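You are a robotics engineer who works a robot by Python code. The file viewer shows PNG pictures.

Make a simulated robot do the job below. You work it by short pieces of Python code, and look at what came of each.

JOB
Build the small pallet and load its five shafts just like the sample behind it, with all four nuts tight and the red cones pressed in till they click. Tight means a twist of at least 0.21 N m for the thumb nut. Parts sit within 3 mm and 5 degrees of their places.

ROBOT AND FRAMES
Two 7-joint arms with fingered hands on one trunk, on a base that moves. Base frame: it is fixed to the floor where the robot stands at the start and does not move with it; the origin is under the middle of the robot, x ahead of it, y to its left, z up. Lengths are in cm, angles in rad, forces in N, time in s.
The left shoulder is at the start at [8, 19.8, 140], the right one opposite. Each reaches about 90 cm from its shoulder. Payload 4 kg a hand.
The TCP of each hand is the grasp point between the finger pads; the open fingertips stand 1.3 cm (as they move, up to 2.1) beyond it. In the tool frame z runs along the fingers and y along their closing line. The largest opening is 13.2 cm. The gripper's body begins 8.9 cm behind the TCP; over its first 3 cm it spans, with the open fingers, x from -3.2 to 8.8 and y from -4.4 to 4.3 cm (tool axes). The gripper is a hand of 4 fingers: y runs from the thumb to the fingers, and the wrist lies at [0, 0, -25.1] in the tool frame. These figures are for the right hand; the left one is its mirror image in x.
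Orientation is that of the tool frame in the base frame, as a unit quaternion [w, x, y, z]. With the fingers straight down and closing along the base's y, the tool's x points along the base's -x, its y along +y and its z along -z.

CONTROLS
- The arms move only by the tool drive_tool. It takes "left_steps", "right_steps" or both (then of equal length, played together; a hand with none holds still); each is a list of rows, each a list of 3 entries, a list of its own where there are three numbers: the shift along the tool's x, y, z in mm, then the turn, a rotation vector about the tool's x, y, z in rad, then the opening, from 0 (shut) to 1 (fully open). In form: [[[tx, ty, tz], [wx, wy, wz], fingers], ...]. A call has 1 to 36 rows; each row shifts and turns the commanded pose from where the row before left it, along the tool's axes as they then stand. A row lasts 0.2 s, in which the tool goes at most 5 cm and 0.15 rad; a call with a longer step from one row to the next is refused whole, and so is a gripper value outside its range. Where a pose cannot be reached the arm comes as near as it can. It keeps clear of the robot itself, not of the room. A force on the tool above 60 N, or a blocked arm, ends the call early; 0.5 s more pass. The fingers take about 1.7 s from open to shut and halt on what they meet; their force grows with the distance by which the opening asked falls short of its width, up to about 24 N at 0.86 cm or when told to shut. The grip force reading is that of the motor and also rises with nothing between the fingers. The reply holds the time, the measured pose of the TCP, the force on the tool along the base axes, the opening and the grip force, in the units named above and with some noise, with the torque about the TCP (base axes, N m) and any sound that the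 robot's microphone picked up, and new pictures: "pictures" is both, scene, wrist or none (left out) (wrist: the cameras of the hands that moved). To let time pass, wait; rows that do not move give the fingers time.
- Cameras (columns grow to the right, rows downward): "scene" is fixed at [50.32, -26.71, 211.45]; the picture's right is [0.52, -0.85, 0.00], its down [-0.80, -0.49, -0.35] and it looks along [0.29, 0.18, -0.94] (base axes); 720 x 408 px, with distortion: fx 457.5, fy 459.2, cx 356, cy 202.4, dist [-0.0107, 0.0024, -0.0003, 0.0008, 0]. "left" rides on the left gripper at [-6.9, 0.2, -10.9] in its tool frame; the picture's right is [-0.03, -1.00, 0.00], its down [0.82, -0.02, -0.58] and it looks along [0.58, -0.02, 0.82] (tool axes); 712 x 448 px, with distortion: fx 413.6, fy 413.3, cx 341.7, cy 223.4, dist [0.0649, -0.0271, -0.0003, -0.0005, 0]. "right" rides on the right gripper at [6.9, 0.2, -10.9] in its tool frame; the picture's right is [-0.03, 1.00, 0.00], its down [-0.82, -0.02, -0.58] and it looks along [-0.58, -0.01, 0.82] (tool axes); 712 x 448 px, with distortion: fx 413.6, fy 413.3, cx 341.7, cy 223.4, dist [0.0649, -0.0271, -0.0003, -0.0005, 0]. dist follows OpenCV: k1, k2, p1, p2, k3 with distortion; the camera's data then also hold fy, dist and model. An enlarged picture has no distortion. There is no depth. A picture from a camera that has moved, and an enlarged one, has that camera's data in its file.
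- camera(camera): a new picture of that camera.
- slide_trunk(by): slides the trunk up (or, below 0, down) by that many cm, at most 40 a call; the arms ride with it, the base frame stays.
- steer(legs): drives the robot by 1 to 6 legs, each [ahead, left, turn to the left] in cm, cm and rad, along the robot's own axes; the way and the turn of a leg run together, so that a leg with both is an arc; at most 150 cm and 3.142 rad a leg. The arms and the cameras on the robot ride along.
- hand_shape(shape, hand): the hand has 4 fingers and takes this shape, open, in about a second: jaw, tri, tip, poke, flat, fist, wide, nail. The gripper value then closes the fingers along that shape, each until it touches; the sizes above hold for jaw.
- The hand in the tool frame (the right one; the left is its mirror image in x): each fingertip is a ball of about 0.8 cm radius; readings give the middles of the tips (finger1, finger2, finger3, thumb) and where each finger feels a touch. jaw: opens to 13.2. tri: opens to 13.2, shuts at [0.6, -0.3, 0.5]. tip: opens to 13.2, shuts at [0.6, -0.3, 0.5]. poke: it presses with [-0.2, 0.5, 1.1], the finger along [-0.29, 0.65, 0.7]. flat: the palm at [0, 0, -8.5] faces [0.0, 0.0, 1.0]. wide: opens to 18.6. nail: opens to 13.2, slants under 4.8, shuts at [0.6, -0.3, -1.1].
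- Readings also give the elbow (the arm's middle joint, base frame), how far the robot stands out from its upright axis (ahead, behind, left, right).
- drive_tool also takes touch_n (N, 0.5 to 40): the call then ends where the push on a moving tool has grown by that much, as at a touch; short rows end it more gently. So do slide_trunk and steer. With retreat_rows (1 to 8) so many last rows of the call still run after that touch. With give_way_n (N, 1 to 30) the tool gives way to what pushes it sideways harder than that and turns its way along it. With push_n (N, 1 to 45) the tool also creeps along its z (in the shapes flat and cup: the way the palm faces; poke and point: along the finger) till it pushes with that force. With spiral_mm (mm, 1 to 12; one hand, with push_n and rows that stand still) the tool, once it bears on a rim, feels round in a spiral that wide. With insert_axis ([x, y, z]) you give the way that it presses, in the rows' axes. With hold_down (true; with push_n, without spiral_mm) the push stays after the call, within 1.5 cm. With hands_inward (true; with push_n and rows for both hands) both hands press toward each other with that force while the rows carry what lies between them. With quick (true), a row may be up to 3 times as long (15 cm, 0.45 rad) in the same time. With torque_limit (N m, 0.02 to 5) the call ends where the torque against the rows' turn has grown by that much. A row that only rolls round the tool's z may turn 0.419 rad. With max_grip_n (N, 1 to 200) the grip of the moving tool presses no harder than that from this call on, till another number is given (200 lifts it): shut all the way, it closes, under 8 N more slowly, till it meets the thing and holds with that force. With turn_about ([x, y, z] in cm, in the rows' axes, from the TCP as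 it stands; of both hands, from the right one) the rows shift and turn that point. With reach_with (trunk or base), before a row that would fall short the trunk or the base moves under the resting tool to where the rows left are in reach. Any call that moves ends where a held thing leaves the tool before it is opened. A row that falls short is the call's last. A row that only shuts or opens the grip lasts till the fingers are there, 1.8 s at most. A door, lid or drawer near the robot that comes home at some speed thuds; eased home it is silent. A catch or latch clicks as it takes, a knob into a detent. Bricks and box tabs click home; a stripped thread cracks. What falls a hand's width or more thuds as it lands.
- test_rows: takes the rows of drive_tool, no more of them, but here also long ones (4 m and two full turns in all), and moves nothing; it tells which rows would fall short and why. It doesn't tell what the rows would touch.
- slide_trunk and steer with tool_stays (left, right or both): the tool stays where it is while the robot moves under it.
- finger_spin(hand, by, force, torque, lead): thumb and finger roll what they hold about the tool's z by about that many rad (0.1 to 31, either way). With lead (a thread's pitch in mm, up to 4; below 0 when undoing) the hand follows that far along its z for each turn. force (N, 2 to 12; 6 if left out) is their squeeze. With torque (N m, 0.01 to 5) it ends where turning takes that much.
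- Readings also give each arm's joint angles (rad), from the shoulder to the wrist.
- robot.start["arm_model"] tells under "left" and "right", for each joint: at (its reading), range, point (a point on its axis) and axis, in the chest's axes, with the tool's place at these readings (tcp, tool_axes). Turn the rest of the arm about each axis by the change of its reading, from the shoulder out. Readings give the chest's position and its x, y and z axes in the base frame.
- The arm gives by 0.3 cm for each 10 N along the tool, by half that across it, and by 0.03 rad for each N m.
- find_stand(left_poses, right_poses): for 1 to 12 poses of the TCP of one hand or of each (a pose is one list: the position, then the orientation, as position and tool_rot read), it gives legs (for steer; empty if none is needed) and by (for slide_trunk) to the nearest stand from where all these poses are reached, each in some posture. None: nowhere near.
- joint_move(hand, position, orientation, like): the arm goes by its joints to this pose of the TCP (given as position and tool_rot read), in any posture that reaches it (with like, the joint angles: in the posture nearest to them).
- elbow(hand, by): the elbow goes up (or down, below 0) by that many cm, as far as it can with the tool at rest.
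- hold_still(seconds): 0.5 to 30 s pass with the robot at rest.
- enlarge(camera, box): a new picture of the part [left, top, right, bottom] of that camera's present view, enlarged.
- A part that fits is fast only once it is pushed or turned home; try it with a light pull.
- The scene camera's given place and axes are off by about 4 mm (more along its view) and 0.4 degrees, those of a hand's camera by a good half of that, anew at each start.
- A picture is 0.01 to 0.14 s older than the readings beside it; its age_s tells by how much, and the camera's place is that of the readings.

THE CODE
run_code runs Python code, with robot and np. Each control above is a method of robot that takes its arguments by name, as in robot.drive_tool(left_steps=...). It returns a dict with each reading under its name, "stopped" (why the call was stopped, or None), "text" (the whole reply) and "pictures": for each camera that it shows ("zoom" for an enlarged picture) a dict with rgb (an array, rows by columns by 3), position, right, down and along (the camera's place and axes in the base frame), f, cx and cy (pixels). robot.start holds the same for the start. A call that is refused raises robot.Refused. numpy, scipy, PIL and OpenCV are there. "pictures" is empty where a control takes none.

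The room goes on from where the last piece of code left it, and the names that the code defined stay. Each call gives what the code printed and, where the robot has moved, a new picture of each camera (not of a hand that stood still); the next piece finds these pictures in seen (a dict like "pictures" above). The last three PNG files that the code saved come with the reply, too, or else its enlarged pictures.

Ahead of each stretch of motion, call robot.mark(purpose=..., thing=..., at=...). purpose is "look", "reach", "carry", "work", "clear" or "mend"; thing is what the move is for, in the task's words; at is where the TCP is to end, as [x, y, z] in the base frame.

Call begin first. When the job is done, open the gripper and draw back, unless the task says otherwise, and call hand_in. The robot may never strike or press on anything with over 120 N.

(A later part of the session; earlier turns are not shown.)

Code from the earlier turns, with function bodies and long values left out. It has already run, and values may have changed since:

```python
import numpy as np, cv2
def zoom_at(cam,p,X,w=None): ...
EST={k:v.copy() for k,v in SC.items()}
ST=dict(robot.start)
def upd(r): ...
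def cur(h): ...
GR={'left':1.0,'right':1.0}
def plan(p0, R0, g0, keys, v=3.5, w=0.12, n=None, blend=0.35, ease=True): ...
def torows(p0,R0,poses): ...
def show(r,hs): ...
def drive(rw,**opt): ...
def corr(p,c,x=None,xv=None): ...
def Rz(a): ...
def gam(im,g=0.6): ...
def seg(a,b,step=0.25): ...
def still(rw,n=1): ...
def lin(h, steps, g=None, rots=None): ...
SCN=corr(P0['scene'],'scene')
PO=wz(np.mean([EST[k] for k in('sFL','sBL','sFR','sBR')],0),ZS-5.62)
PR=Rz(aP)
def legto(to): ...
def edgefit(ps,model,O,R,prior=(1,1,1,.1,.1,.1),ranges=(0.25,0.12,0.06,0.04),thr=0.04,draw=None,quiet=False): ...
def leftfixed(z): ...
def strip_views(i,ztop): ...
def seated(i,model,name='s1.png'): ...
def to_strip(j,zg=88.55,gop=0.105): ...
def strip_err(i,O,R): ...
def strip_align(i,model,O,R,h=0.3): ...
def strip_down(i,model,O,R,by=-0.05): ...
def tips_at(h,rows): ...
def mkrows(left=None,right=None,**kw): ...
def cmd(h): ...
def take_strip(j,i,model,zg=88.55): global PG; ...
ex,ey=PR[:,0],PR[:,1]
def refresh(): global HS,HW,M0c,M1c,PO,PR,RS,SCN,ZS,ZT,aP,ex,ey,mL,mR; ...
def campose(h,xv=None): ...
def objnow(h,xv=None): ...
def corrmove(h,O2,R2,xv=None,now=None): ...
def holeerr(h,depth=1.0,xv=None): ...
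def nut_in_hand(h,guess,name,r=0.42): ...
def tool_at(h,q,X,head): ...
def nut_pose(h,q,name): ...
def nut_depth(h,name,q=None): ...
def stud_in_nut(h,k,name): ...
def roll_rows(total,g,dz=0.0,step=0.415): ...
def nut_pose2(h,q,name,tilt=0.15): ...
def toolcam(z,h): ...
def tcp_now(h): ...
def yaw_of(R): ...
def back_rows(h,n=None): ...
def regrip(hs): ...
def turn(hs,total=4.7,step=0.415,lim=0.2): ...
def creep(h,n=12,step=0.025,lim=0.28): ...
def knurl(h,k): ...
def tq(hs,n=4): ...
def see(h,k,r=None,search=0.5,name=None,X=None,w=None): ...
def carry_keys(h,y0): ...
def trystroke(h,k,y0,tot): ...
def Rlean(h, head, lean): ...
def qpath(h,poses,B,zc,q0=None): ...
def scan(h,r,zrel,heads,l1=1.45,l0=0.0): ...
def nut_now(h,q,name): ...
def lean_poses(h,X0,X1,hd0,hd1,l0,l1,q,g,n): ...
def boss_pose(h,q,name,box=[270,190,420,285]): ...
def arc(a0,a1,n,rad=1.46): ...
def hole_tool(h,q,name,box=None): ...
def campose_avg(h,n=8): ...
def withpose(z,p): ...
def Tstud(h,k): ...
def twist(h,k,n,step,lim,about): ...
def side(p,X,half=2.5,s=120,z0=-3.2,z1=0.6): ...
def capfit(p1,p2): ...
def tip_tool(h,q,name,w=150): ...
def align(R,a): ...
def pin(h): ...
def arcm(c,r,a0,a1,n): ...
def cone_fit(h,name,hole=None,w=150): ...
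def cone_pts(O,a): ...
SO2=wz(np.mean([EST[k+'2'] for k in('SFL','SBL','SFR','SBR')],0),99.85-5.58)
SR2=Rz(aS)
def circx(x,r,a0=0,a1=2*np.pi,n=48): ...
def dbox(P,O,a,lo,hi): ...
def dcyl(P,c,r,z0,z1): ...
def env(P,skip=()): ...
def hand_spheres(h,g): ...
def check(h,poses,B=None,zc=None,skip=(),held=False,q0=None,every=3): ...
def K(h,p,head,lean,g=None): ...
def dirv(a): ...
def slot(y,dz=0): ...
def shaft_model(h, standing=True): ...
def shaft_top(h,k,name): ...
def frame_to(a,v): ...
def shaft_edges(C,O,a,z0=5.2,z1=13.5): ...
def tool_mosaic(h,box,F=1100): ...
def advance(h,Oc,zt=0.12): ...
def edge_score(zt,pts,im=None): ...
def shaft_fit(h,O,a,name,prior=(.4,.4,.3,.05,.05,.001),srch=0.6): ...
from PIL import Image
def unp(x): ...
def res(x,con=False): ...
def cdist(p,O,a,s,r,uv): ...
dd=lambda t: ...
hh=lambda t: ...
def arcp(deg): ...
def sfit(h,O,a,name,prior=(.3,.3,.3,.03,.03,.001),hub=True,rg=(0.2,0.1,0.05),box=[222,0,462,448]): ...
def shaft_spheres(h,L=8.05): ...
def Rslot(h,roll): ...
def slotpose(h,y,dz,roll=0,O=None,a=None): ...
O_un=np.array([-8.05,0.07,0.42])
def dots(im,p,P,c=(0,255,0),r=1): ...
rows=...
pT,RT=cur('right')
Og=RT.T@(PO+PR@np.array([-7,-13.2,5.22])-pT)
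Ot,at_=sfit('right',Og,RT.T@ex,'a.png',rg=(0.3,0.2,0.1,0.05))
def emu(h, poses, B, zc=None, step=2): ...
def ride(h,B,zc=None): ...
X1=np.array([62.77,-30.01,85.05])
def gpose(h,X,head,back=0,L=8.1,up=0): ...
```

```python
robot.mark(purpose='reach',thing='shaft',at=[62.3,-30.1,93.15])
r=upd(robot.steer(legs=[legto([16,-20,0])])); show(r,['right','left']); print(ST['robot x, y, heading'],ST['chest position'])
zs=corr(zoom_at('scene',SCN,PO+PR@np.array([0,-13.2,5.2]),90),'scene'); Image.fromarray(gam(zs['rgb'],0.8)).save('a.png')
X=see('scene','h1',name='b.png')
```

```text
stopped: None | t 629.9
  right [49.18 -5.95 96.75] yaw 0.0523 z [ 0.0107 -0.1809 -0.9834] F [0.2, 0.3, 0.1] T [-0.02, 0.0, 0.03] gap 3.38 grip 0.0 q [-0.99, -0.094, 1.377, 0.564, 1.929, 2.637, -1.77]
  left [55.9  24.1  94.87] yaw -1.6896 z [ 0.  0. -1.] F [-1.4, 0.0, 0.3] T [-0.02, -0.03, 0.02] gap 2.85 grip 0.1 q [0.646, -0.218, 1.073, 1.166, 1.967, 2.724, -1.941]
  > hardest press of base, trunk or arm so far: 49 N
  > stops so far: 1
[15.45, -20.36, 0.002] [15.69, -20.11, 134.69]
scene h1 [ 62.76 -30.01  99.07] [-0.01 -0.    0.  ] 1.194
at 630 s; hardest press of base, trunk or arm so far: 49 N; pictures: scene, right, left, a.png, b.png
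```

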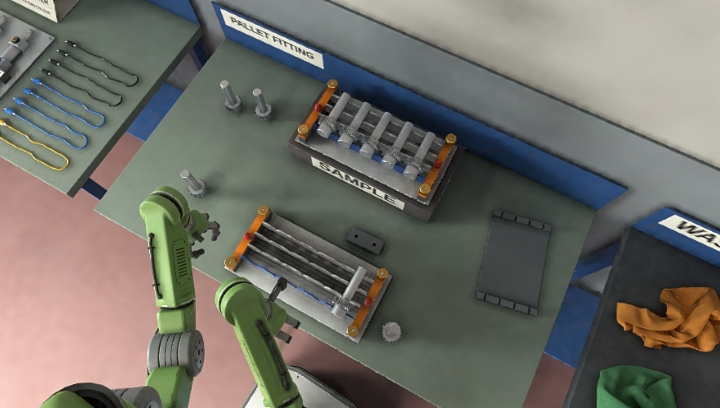

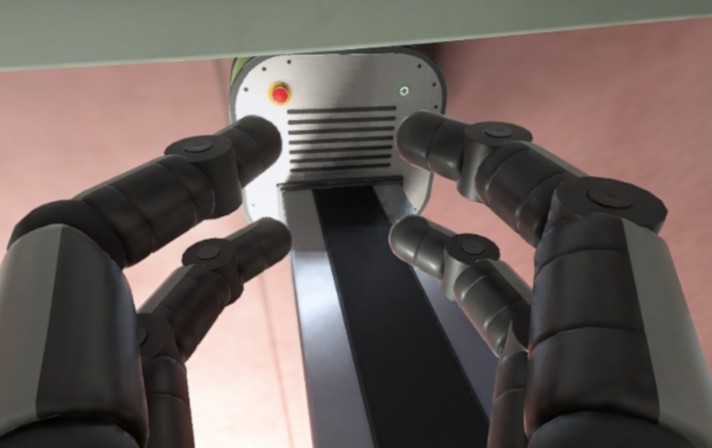

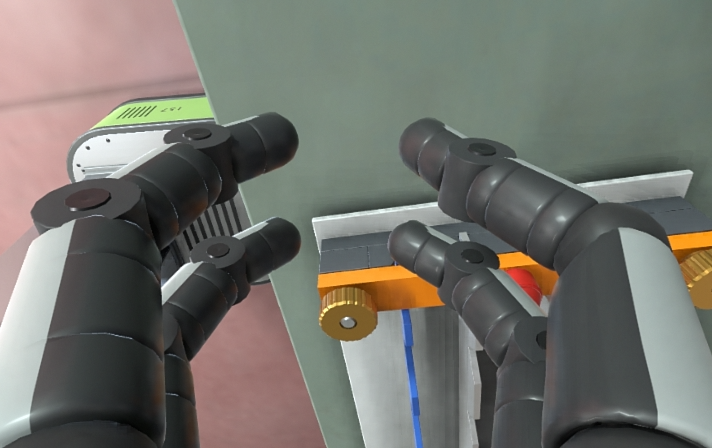

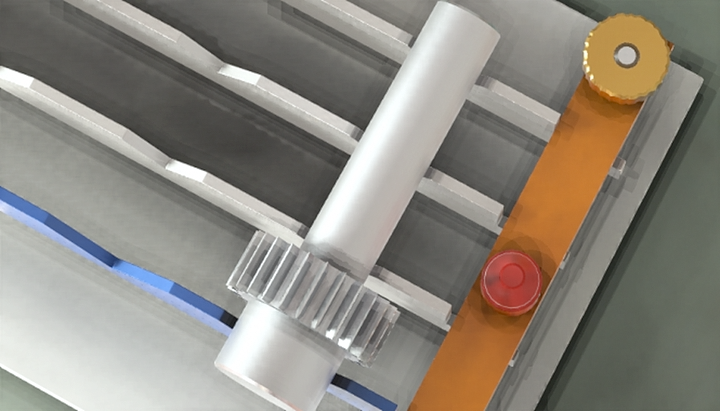

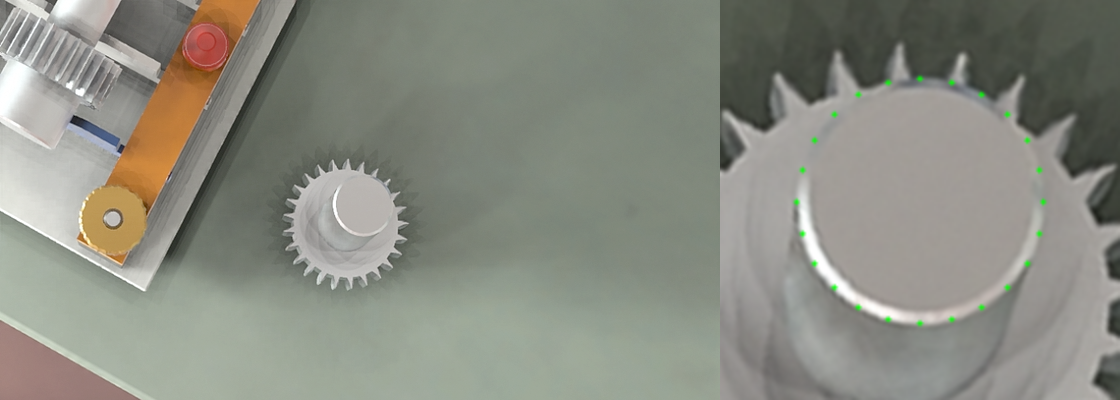

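```python
def lying(O0,R0_,y,name=None,cam='scene'):
    c=O0+R0_@np.array([0,y,5.22]); z=corr(zoom_at('scene',SCN,c,120),'scene'); C=z['position']
    a=R0_[:,0]; O=c-7*a; Rs=frame_to(a,C-O); d=(C-O)@Rs[:,0]; out=[]
    for r_,za,zb in((1.2,5.6,13.6),(1.8,0.3,2.0)):
        t=np.arccos(r_/d)
        for s in(1,-1): out.append(seg([r_*np.cos(t),s*r_*np.sin(t),za],[r_*np.cos(t),s*r_*np.sin(t),zb],0.2))
    out+=[arcm([0,0,13.88],1.2,-1.2,1.2,30),arcm([0,0,0.0],1.68,np.pi-1.1,np.pi+1.1,20)]
    m=np.vstack(out); m[:,2]-=7
    Oc,Rf=edgefit([z],m,c,Rs,prior=(.001,.5,.5,.05,.001,.001),ranges=(0.4,0.2,0.1,0.06),thr=0.03,quiet=True)
    im=gam(z['rgb'],0.8).copy(); dots(im,z,Oc+m[:,:3]@Rf.T)
    print('y',y,'centre',(R0_.T@(Oc-O0)).round(2),'axis',(R0_.T@Rf[:,2]).round(3)); return im
ims=[lying(PO,PR,-13.2),lying(SO2,SR2,-13.2)]
Image.fromarray(np.vstack(ims)).save('a.png')
for k in('sFR','sBR','sFL','sBL'): see('scene',k,r=1.55,X=EST[k])
```

```text
y -13.2 centre [  0.02 -13.18   5.22] axis [ 1.    -0.014 -0.001]
y -13.2 centre [-1.000e-02 -1.318e+01  5.220e+00] axis [ 1.    -0.001  0.   ]
scene sFR [ 57.49 -21.55  91.87] [-0.05 -0.01  0.  ] 1.433
scene sBR [ 73.93 -20.58  91.86] [-0.16 -0.05  0.  ] 1.458
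scene sFL [55.31 15.12 91.87] [ 0.03 -0.21  0.  ] 1.516
scene sBL [71.81 16.29 91.86] [-0.05 -0.05  0.  ] 1.433
at 630 s; hardest press of base, trunk or arm so far: 49 N; pictures: a.png
```

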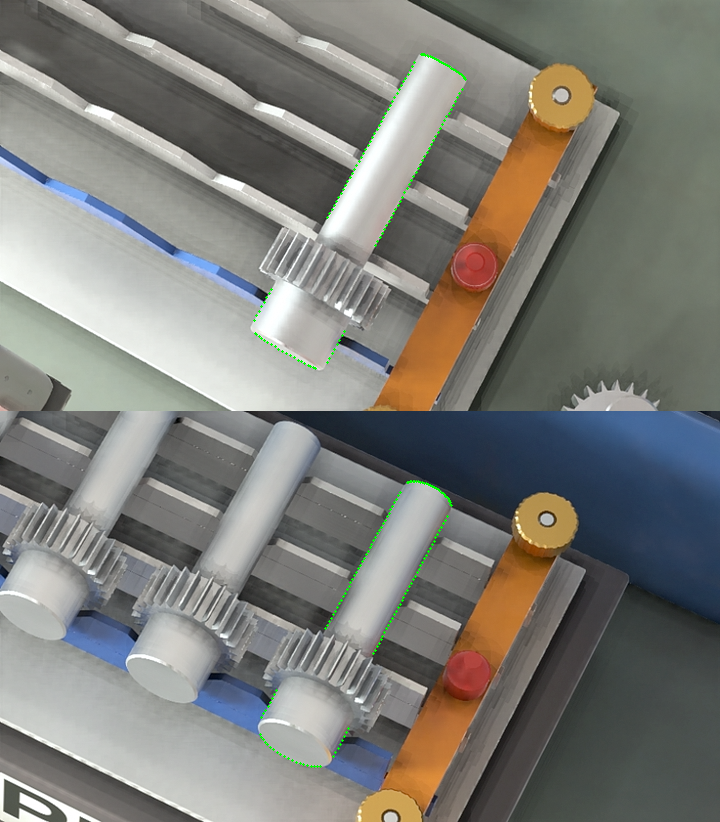

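```python
for k in('sFR','sBR','sFL','sBL'): see('scene',k,r=0.3,X=EST[k],search=0.3)
hd=0.14; pg,Rg=gpose('right',X1,hd); pb,_=gpose('right',X1,hd,2.6)
p0,R0=cmd('right')
k1=[K('right',[50,-20,97.5],-0.1,0.45,0.3),K('right',[53.5,-31,96],-0.25,1.05,0.34),K('right',pb+[-2.5,-0.6,0.4],hd-0.12,1.49,0.34),(pb,Rg,0.34)]
a1=plan(p0,R0,0.25,k1,v=3,w=0.11); q=check('right',a1,every=40); rw={'right_steps':torows(p0,R0,a1)}
t=robot.test_rows(**rw)['text']; print(t)
if 'every row' in t:
    robot.mark(purpose='reach',thing='shaft',at=[float(x) for x in pg])
    r=drive(rw); pT,RT=cur('right')
    Ot,at_=sfit('right',RT.T@(X1-pT),RT.T@np.array([0,0,1.]),'a.png',rg=(0.3,0.2,0.1,0.05)); print(RT.T@(X1-pT),RT.T@np.array([0,0,1.]))
```

```text
scene sFR [ 57.52 -21.54  91.87] [-0.02  0.    0.  ] 0.303
scene sBR [ 74.06 -20.54  91.86] [-0.03 -0.01  0.  ] 0.304
scene sFL [55.31 15.35 91.87] [0.03 0.01 0.  ] 0.311
scene sBL [71.83 16.35 91.86] [-0.03  0.01  0.  ] 0.319
right n 19 ik err 0.001 max dq 0.25 {'pallet': (1.9, 18, 17), 'h1': (1.4, 18, 15)}
    0 [-0.98 -0.15  1.39  0.62  1.93  2.61 -1.75] 0.0
    18 [-0.5  -0.77  0.35  1.68  0.76  0.54  0.59] 0.001
every row is in reach
right fingertips at the last pose, as now bent (base frame): [[60.5, -32.9, 95.0], [60.5, -32.8, 91.4], [59.9, -27.9, 91.4], [59.9, -28.0, 95.0]]
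stopped: None | t 634.6
  right [ 59.85 -30.43  93.23] yaw -2.2861 z [0.9902 0.1396 0.0015] F [-0.6, 0.6, 0.3] T [0.0, -0.02, -0.01] gap 4.36 grip 0.1 q [-0.504, -0.766, 0.328, 1.717, 0.782, 0.539, 0.571]
  > right joints allow a turn about the tool's z of: [2.443, -3.84]
  > hardest press of base, trunk or arm so far: 49 N
  > stops so far: 1
right hub end [-8.32  0.04  3.02] axis [ 1.e+00 -2.e-03 -8.e-04] | at near pair [0.03 3.02] at far pair [0.02 3.02]
[-8.18444727e+00  2.59082212e-03  2.93768892e+00] [ 0.999998   -0.00131153  0.00150945]
at 635 s; hardest press of base, trunk or arm so far: 49 N; pictures: scene, right, a.png
```

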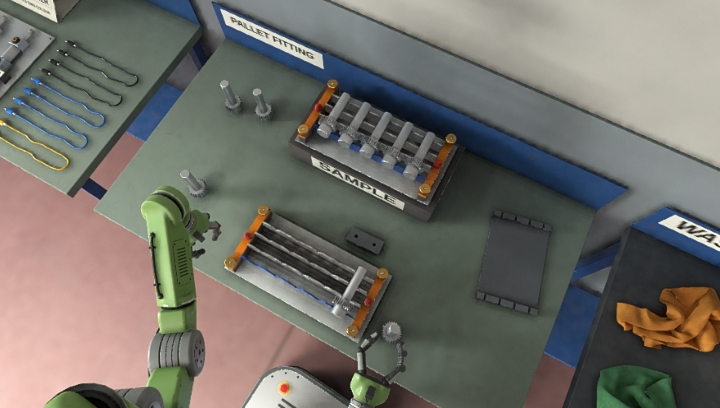

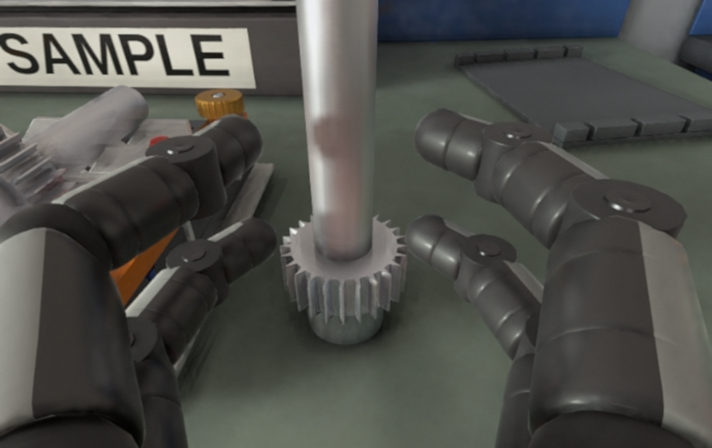

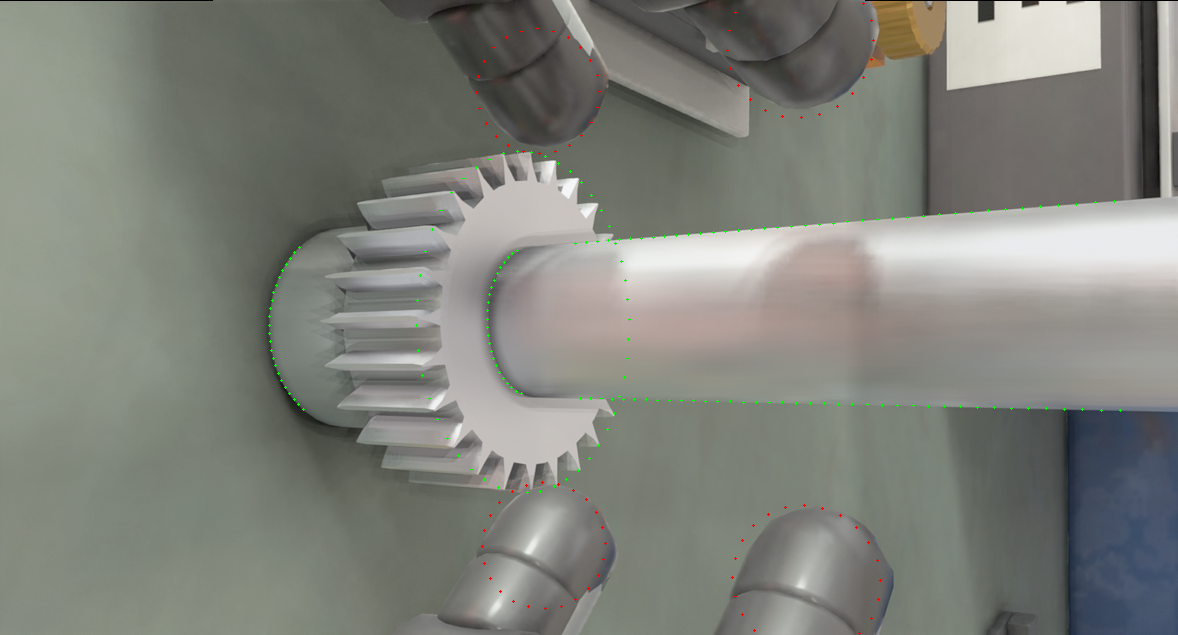

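```python
def grip_in(h,d):
    d=np.array(d)*10; g=GR[h]
    rows=[[list(map(float,d*w)),[0,0,0],g_] for w,g_ in zip((0.15,0.27,0.27,0.19,0.09,0.03),(g,0.31,0.28,0.25,0.23,0.21))]+[[[0,0,0],[0,0,0],0.0]]*3
    r=drive({h+'_steps':rows},max_grip_n=7); print(ST[h+'_fingertips']); return r
r=grip_in('right',[-0.27,-0.02,2.54])
Ot,at_=sfit('right',np.array([-8.03,0.05,0.46]),np.array([1.,0,0]),'a.png',rg=(0.3,0.2,0.1,0.05))
```

```text
stopped: None | t 637.5
  right [ 62.29 -30.13  92.86] yaw -1.9637 z [0.99   0.141  0.0016] F [0.4, -1.0, 1.2] T [0.05, 0.0, -0.02] gap 2.4 grip 7.0 q [-0.44, -0.691, 0.319, 1.674, 0.738, 0.466, 0.639]
  > left_mean force: [0.16, 0.07, 0.05]
  > right_mean force: [0.46, -1.01, 0.04]
  > right_touch: [[1.8, 1.12, 0.39], [-1.73, 1.1, 0.38], [-1.71, -1.18, 0.5], [1.79, -1.27, 0.42]]
  > right joints allow a turn about the tool's z of: [2.443, -3.84]
  > hardest press of base, trunk or arm so far: 49 N
  > stops so far: 1
[[1.83, 1.7, 0.43], [-1.76, 1.68, 0.37], [-1.81, -1.8, 0.47], [1.81, -1.78, 0.37]]
right hub end [-7.99 -0.06  0.63] axis [ 1.     -0.0034 -0.0064] | at near pair [-0.08  0.59] at far pair [-0.09  0.56]
at 638 s; hardest press of base, trunk or arm so far: 49 N; pictures: scene, right, a.png
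```

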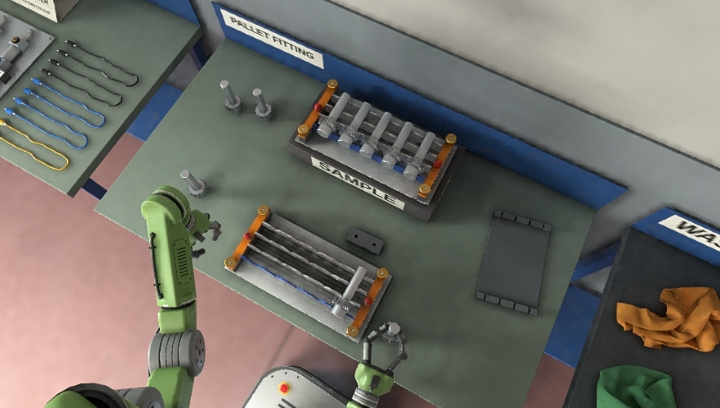

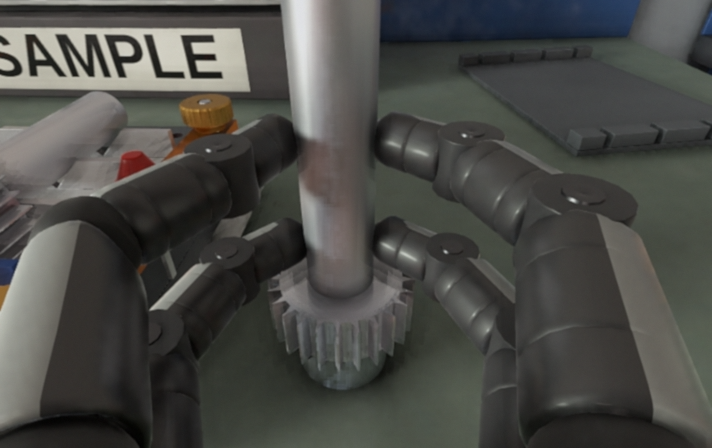

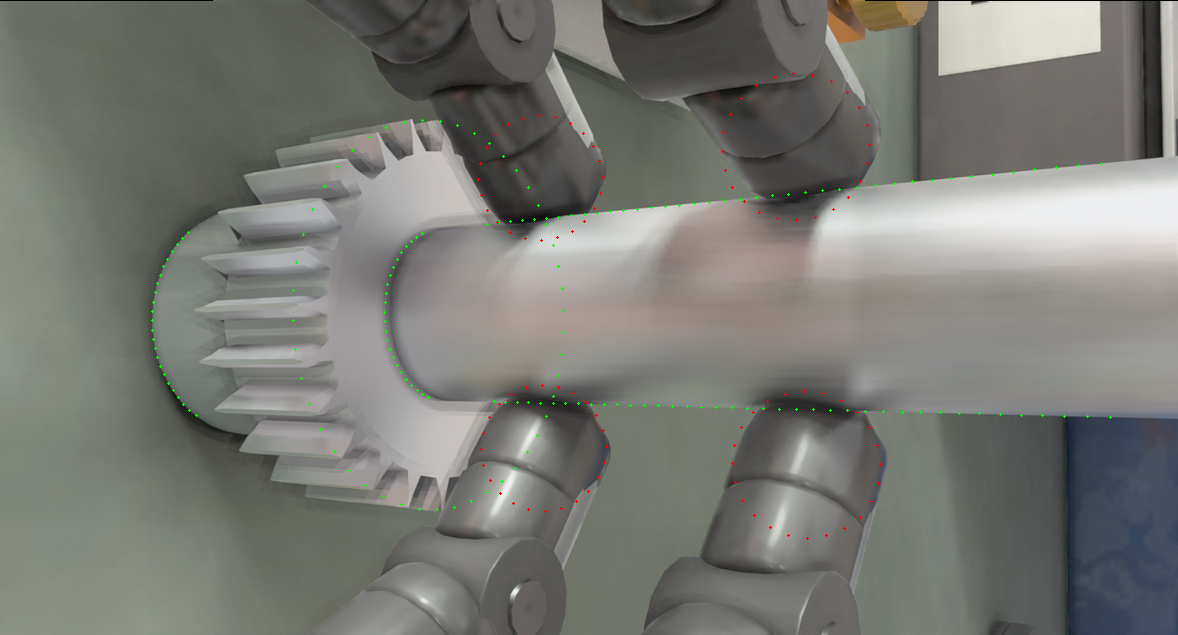

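```python
def touches(h,n=4):
    T=[]
    for i in range(n):
        r=upd(robot.hold_still(seconds=0.5)); T.append([t if t else [np.nan]*3 for t in r.get(h+'_touch',[None]*4)])
    print(np.nanmean(np.array(T,float),0).round(2),'mean z',np.nanmean(np.array(T,float)[...,2]).round(3),ST[h+'_fingertips'],ST[h+'_finger_gap'],cur(h)[0])
touches('right')
Ot,at_=sfit('right',np.array([-7.85,-0.05,0.46]),np.array([1.,0,0]),'a.png',rg=(0.15,0.1,0.05),prior=(.3,.3,.08,.01,.003,.001))
```

```text
[[ 1.83  1.14  0.38]
 [-1.8   1.08  0.4 ]
 [-1.81 -1.16  0.51]
 [ 1.78 -1.19  0.38]] mean z 0.418 [[1.83, 1.7, 0.43], [-1.76, 1.68, 0.37], [-1.81, -1.8, 0.47], [1.81, -1.78, 0.37]] 2.4 [ 62.29 -30.12  92.86]
right hub end [-7.89 -0.06  0.56] axis [ 1.0e+00 -3.5e-03 -1.0e-04] | at near pair [-0.08  0.56] at far pair [-0.09  0.56]
at 640 s; hardest press of base, trunk or arm so far: 49 N; pictures: scene, a.png
```

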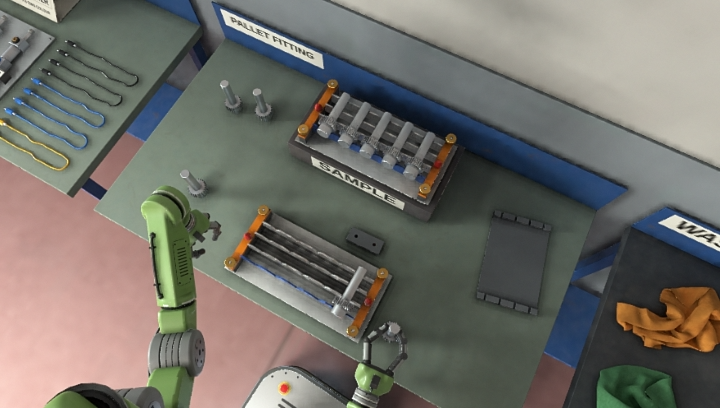

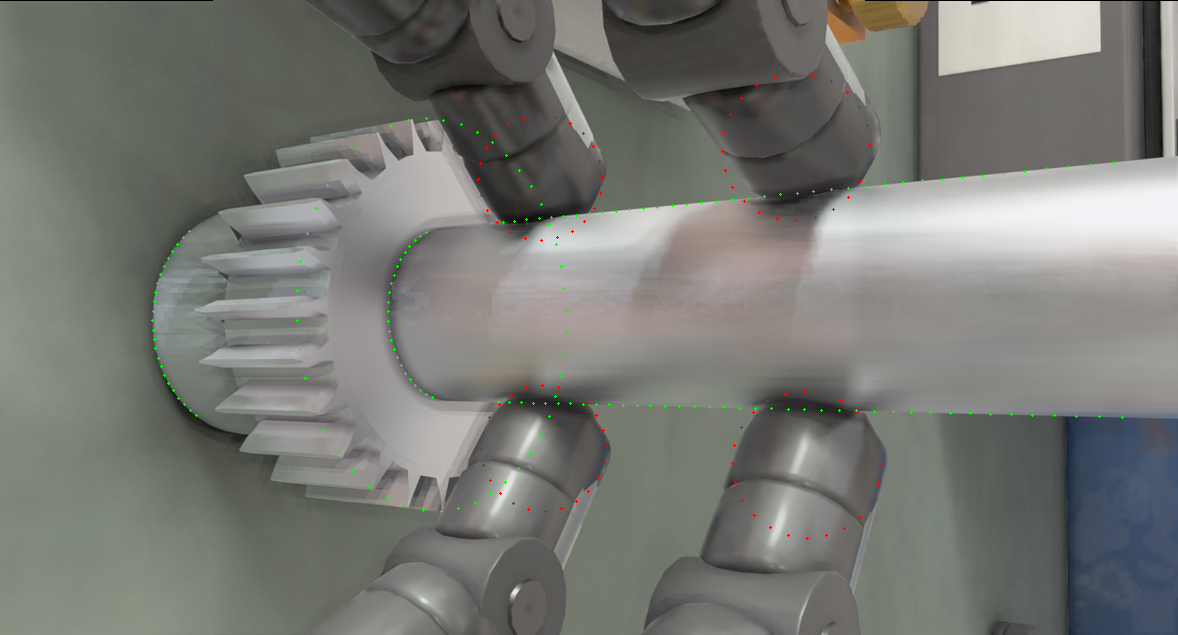

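```python
rows=[[[0,0,0],[0,0,0],0.21],[[0.7,-0.5,0.9],[0,0,0],0.21],[[0.7,-0.4,0.8],[0,0,0],0.21],[[0,0,0],[0,0,0],0.21]]+[[[0,0,0],[0,0,0],0.0]]*3
r=drive({'right_steps':rows},max_grip_n=10); print(ST['right_fingertips'])
Ot,at_=sfit('right',np.array([-8.0,0.0,0.4]),np.array([1.,0,0]),'a.png',rg=(0.2,0.1,0.05),prior=(.3,.3,.2,.01,.005,.001))
```

```text
stopped: None | t 641.9
  right [ 62.48 -29.89  92.94] yaw -1.9637 z [0.99   0.141  0.0016] F [0.5, 0.8, -0.1] T [0.0, -0.01, 0.06] gap 2.25 grip 9.4 q [-0.445, -0.691, 0.326, 1.672, 0.754, 0.466, 0.625]
  > left_mean force: [-0.13, 0.1, -0.14]
  > right_mean force: [0.21, 0.25, -0.03]
  > right_touch: [[1.76, 1.31, 0.43], [-1.8, 1.31, 0.41], [-1.81, -1.16, 0.49], [1.73, -1.14, 0.39]]
  > right joints allow a turn about the tool's z of: [2.443, -3.84]
  > hardest press of base, trunk or arm so far: 49 N
  > stops so far: 1
[[1.81, 1.84, 0.39], [-1.77, 1.83, 0.42], [-1.81, -1.62, 0.34], [1.86, -1.56, 0.37]]
right hub end [-8.07  0.09  0.42] axis [ 1.     -0.0022 -0.0036] | at near pair [0.08 0.4 ] at far pair [0.07 0.38]
at 642 s; hardest press of base, trunk or arm so far: 49 N; pictures: scene, a.png
```

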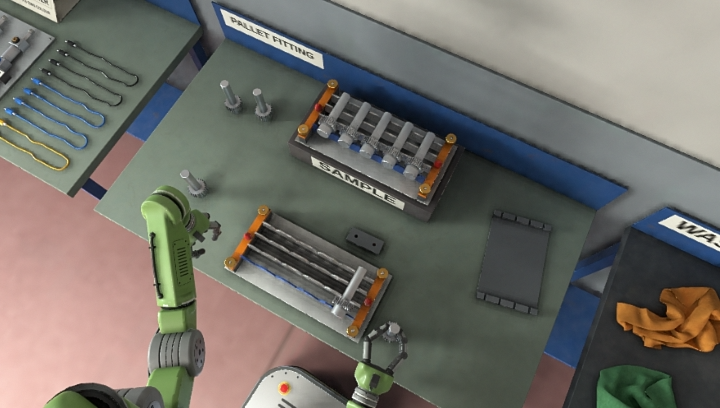

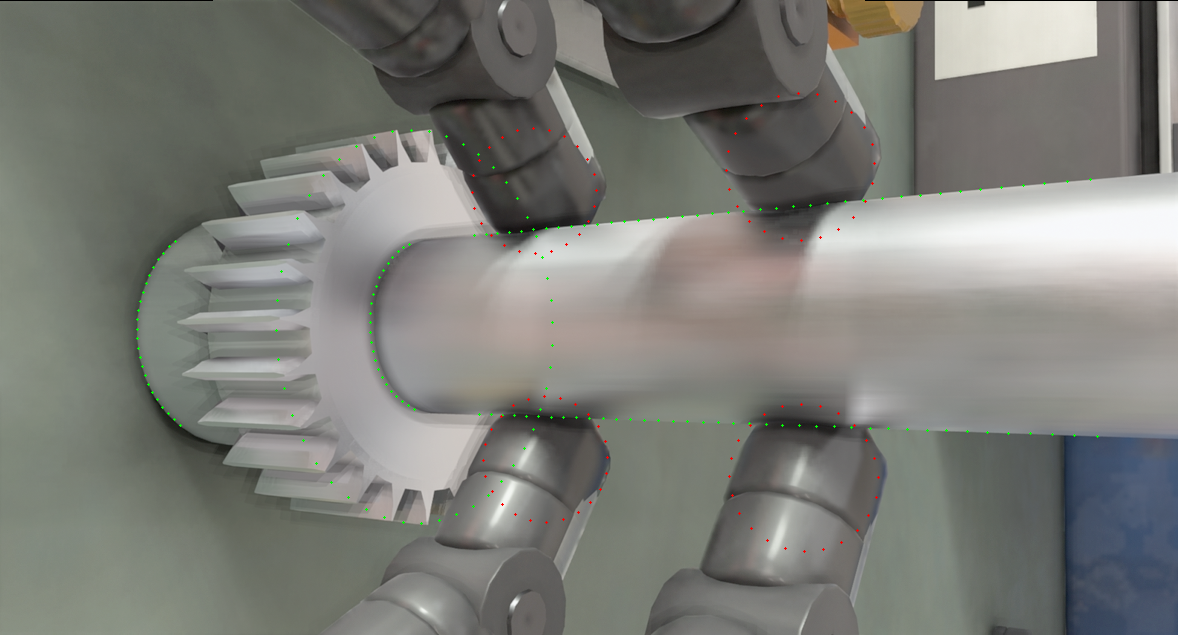

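```python
p0,R0=cmd('right'); O_un=np.array([-8.05,0.07,0.40])
pe,Re=slotpose('right',-6.6,3.9,0,O=O_un)
pl=p0+[0,0,1.3]
k2=[K('right',[65.5,-32,95.8],-0.1,1.35),K('right',[69,-33,96.3],-0.22,0.85),K('right',[69.5,-29.5,97.6],-0.1,0.42)]
k3=[K('right',[68.5,-22,99.6],0.02,0.12),(pe+[0.6,-3.5,3.9],Re,None),(pe+[0,-0.3,1.2],Re,None),(pe,Re,None)]
a2=plan(pl,R0,0,k2,v=2.2,w=0.075); a3=plan(k2[-1][0],k2[-1][1],0,k3,v=2.2,w=0.07)
q=check('right',a2,held=True,skip=('h1',),every=5); check('right',a3,held=True,skip=('h1',),q0=q,every=5)
emu('right',[(pl,R0,0)]+a2+a3,ST['robot x, y, heading'])
```

```text
right n 20 ik err 0.001 max dq 0.23 {'table': (0.4, 0, 26), 'pallet': (1.8, 0, 18)}
    0 [-0.46 -0.74  0.42  1.68  0.94  0.45  0.44] 0.0
    5 [-0.54 -0.91  0.93  1.5   1.71  0.77 -0.44] 0.0
    10 [-0.43 -0.93  1.3   1.33  2.21  1.1  -1.06] 0.0
    15 [-0.35 -0.75  1.53  1.06  2.39  1.54 -1.52] 0.0
    19 [-0.31 -0.56  1.61  0.83  2.42  1.8  -1.74] 0.001
right n 14 ik err 0.001 max dq 0.10 {'pallet': (0.7, 13, 27), 'slot-13': (1.3, 13, 27)}
    0 [-0.32 -0.53  1.61  0.8   2.41  1.83 -1.75] 0.001
    5 [-0.42 -0.09  1.56  0.38  2.34  2.17 -1.94] 0.0
    10 [-0.58  0.25  1.29  0.23  2.35  2.23 -1.84] 0.0
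    13 [-0.63  0.3   1.15  0.27  2.41  2.13 -1.74] 0.0
   test: ['every row is in reach'] rows->
at 642 s; hardest press of base, trunk or arm so far: 49 N; pictures: scene
```

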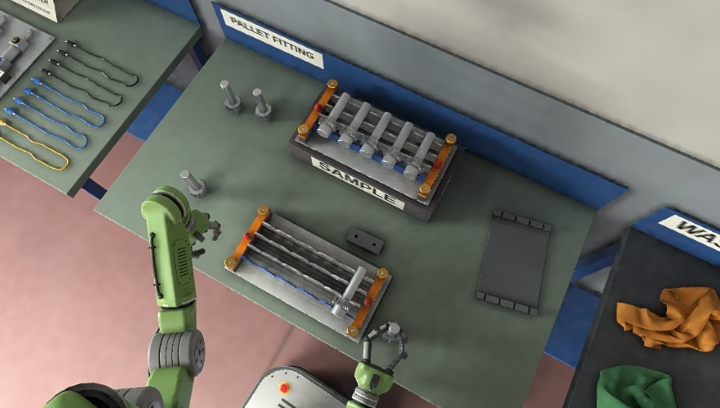

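```python
robot.mark(purpose='carry',thing='shaft',at=[float(x) for x in slotpose('right',-6.6,0,0,O=O_un)[0]])
r=drive(lin('right',[[0,0,d] for d in(0.1,0.3,0.45,0.45)]),max_grip_n=14)
if not r['stopped'] and ST['right_ft_force'][2]<-6:
    r=drive(still(mkrows(right=k2,v=2.2,w=0.075),1),max_grip_n=21); print(ST['right_fingertips'])
    Ot,at_=sfit('right',np.array([-8.05,0.05,0.8]),np.array([1.,0,-0.045]),'a.png',rg=(0.4,0.2,0.1,0.05))
```

```text
stopped: None | t 643.1
  right [ 62.44 -30.06  94.49] yaw -2.2854 z [0.99   0.1411 0.003 ] F [0.0, -0.2, -4.3] T [0.03, 0.03, 0.01] gap 2.25 grip 14.0 q [-0.442, -0.726, 0.368, 1.698, 0.82, 0.442, 0.564]
  > right_touch: [[1.84, 1.25, 0.43], [-1.74, 1.25, 0.36], [-1.84, -0.94, 0.43], [1.77, -1.15, 0.39]]
  > right joints allow a turn about the tool's z of: [2.443, -3.84]
  > hardest press of base, trunk or arm so far: 49 N
  > stops so far: 1
at 643 s; hardest press of base, trunk or arm so far: 49 N; pictures: scene, right
```

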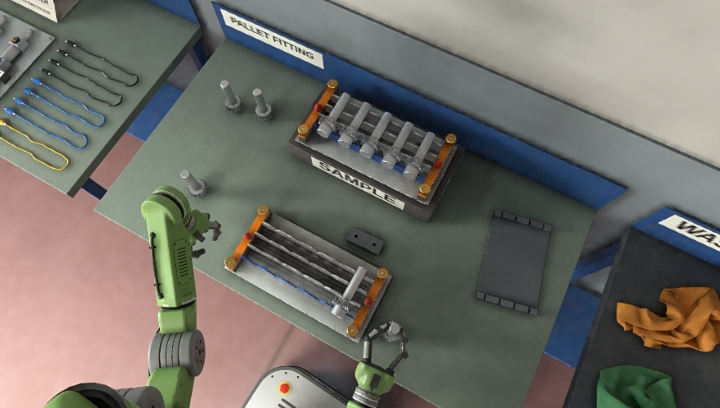

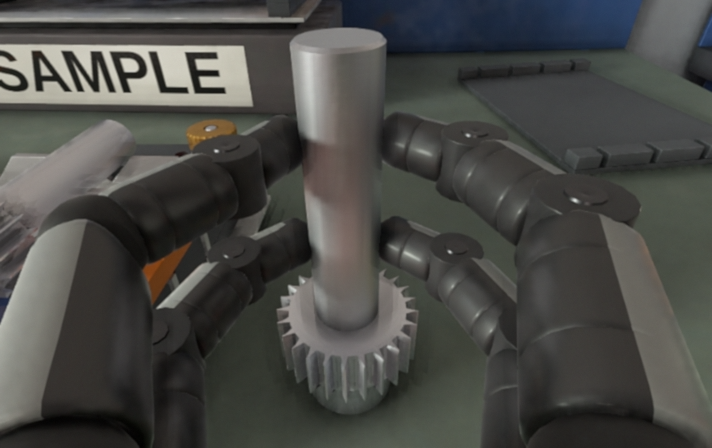

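```python
r=upd(robot.hold_still(seconds=0.6)); show(r,['right']); print(ST['right_fingertips'],ST['chest position'],cmd('right')[0])
Ot,at_=sfit('right',np.array([-9.5,0.07,0.4]),np.array([1.,0,0]),'a.png',rg=(0.3,0.2,0.1,0.05),prior=(.3,.3,.2,.02,.02,.001))
X=see('scene','h1')
```

```text
stopped: None | t 643.7
  right [ 62.39 -30.05  94.49] yaw 3.1416 z [ 0.9904  0.1383 -0.    ] F [1.7, -1.2, -1.2] T [-0.01, -0.03, -0.02] gap 2.25 grip 14.1 q [-0.443, -0.728, 0.37, 1.7, 0.827, 0.442, 0.557]
  > left_mean force: [-0.3, 0.28, 0.11]
  > right_mean force: [0.95, -0.42, -2.75]
  > right_touch: [[1.78, 1.27, 0.41], [-1.79, 1.32, 0.38], [-1.76, -0.95, 0.36], [1.82, -1.05, 0.46]]
  > hardest press of base, trunk or arm so far: 49 N
  > stops so far: 1
[[1.81, 1.84, 0.39], [-1.77, 1.83, 0.42], [-1.81, -1.62, 0.34], [1.86, -1.56, 0.37]] [16.02, -20.29, 134.28] [ 62.40664303 -29.9316373   94.27743161]
right hub end [-9.49  0.18  0.56] axis [ 0.9998 -0.0096 -0.0195] | at near pair [0.11 0.41] at far pair [0.07 0.34]
scene h1 [ 62.84 -30.12  99.07] [ 0.07 -0.11  0.  ] 1.143
at 644 s; hardest press of base, trunk or arm so far: 49 N; pictures: scene, right, a.png
```

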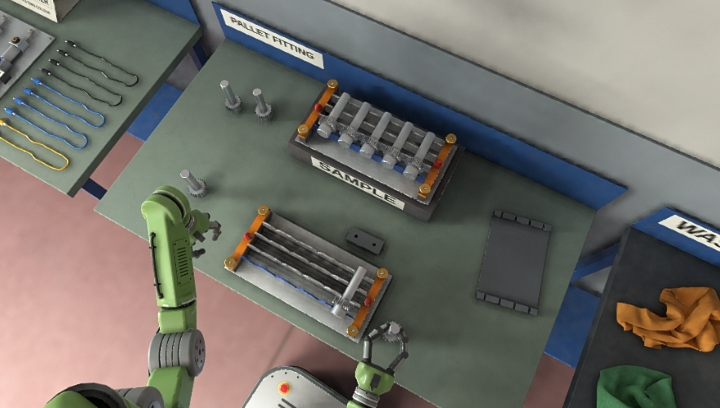

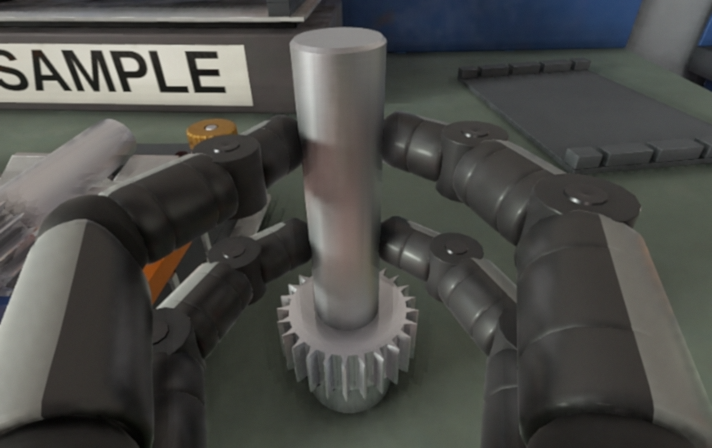

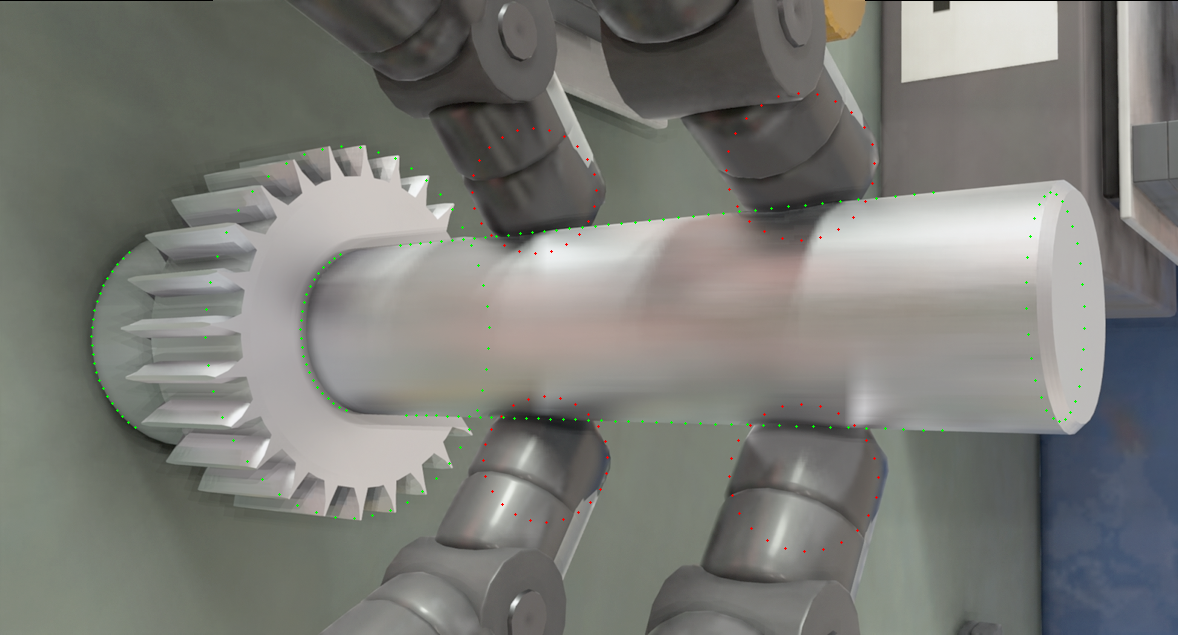

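```python
robot.mark(purpose='mend',thing='shaft',at=[62.4,-30.0,93.05])
rows=[[[0,0,0],[0,0,0],0.27]]+[[[-d,0.15,-0.1],[0,0,0],g] for d,g in((3,0.27),(4.5,0.27),(4,0.27),(1.5,0.24))]+[[[0,0,0],[0,0,0],0.21]]+[[[0,0,0],[0,0,0],0.0]]*4
r=drive({'right_steps':rows},max_grip_n=4); print(ST['right_fingertips'])
Ot,at_=sfit('right',np.array([-8.05,0.0,0.42]),np.array([1.,0,0]),'a.png',rg=(0.2,0.1,0.05),prior=(.3,.3,.2,.01,.005,.001))
```

```text
stopped: None | t 647.5
  right [ 62.41 -29.9   93.12] yaw -1.9651 z [0.9904 0.1382 0.0016] F [1.2, -1.9, 2.0] T [-0.01, -0.02, -0.02] gap 2.63 grip 4.1 q [-0.45, -0.695, 0.333, 1.67, 0.768, 0.469, 0.607]
  > left_mean force: [-0.04, 0.01, -0.19]
  > right_mean force: [0.43, -2.03, 0.76]
  > right_touch: [[1.8, 1.25, 0.4], [-1.87, 1.27, 0.45], [-1.8, -1.06, 0.42], [1.93, -1.13, 0.33]]
  > right joints allow a turn about the tool's z of: [2.443, -3.84]
  > hardest press of base, trunk or arm so far: 49 N
  > stops so far: 1
[[1.8, 1.79, 0.41], [-1.81, 1.83, 0.37], [-1.79, -1.68, 0.45], [1.77, -1.84, 0.44]]
right hub end [-8.12  0.25  0.57] axis [ 0.9996 -0.0265 -0.0024] | at near pair [0.08 0.55] at far pair [-0.01  0.54]
at 648 s; hardest press of base, trunk or arm so far: 49 N; pictures: scene, right, a.png
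```

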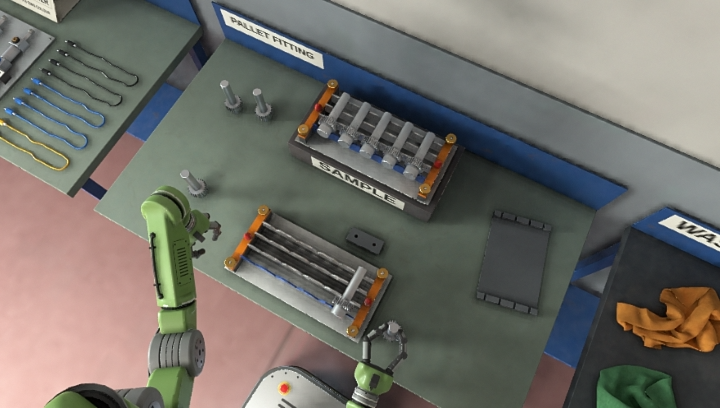

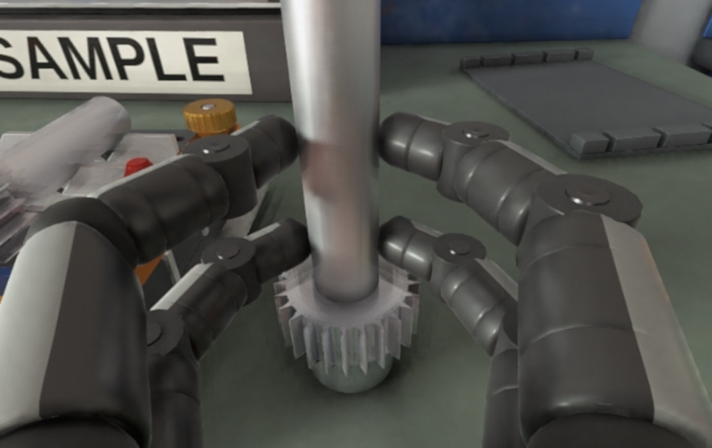

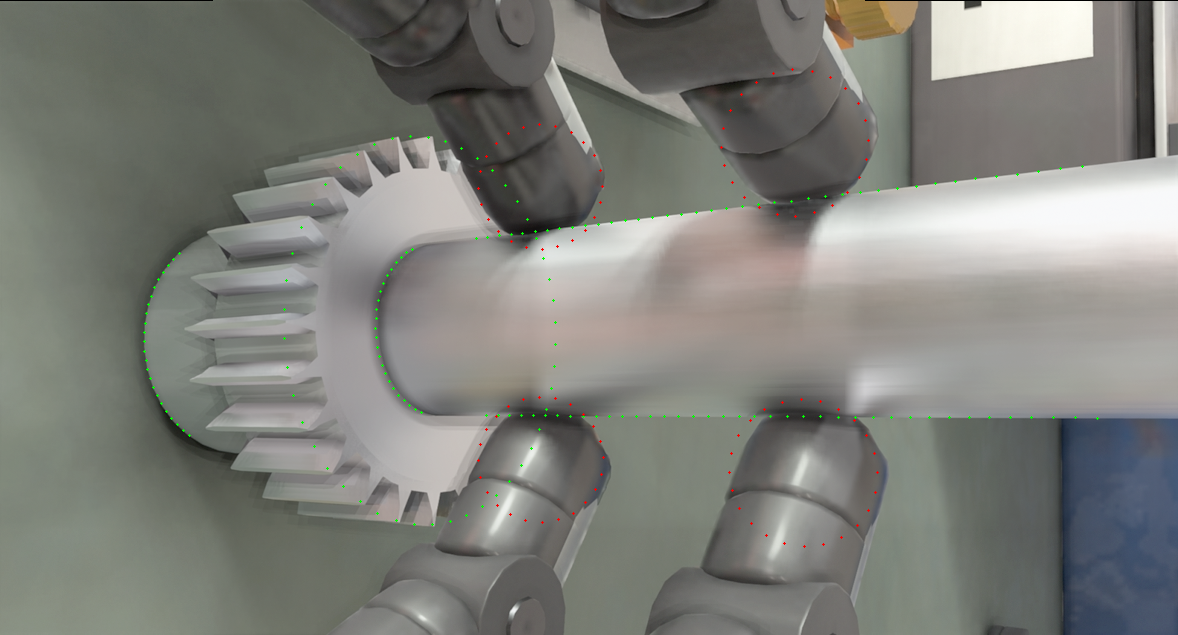

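```python
def fstate(h):
    T=np.array(ST[h+'_fingertips']); dy=np.abs(T[:,1]).mean()*2-1.6
    print('   gap',ST[h+'_finger_gap'],'tips gap %.2f'%dy,'D %.2f'%(ST[h+'_finger_gap']-dy),'tip z %.2f'%T[:,2].mean(),'grip',ST[h+'_grip_force'])
r=drive({'right_steps':[[[0,0.9,0],[0,0,0],0.0],[[0,0.9,0],[0,0,0],0.0]]+[[[0,0,0],[0,0,0],0.0]]*4},max_grip_n=20); fstate('right')
Ot,at_=sfit('right',np.array([-8.05,0.05,0.45]),np.array([1.,0,0]),'a.png',rg=(0.3,0.2,0.1,0.05),prior=(.3,.3,.2,.02,.02,.001))
```

```text
stopped: None | t 648.8
  right [ 62.49 -30.1   93.03] yaw -1.5007 z [9.902e-01 1.397e-01 5.000e-04] F [-0.7, -1.2, 0.4] T [0.09, 0.02, -0.03] gap 2.5 grip 19.5 q [-0.435, -0.693, 0.328, 1.677, 0.752, 0.454, 0.632]
  > left_mean force: [0.03, -0.25, 0.06]
  > right_mean force: [0.48, -0.38, -0.22]
  > right_touch: [[1.82, 1.22, 0.41], [-1.72, 1.25, 0.35], [-1.83, -1.08, 0.32], [1.76, -1.13, 0.31]]
  > right joints allow a turn about the tool's z of: [2.443, -3.84]
  > hardest press of base, trunk or arm so far: 49 N
  > stops so far: 1
   gap 2.5 tips gap 1.72 D 0.78 tip z 0.36 grip 19.5
right hub end [-8.11  0.06  0.48] axis [ 1.     -0.007  -0.0034] | at near pair [0.02 0.45] at far pair [-0.01  0.44]
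at 649 s; hardest press of base, trunk or arm so far: 49 N; pictures: scene, right, a.png
```

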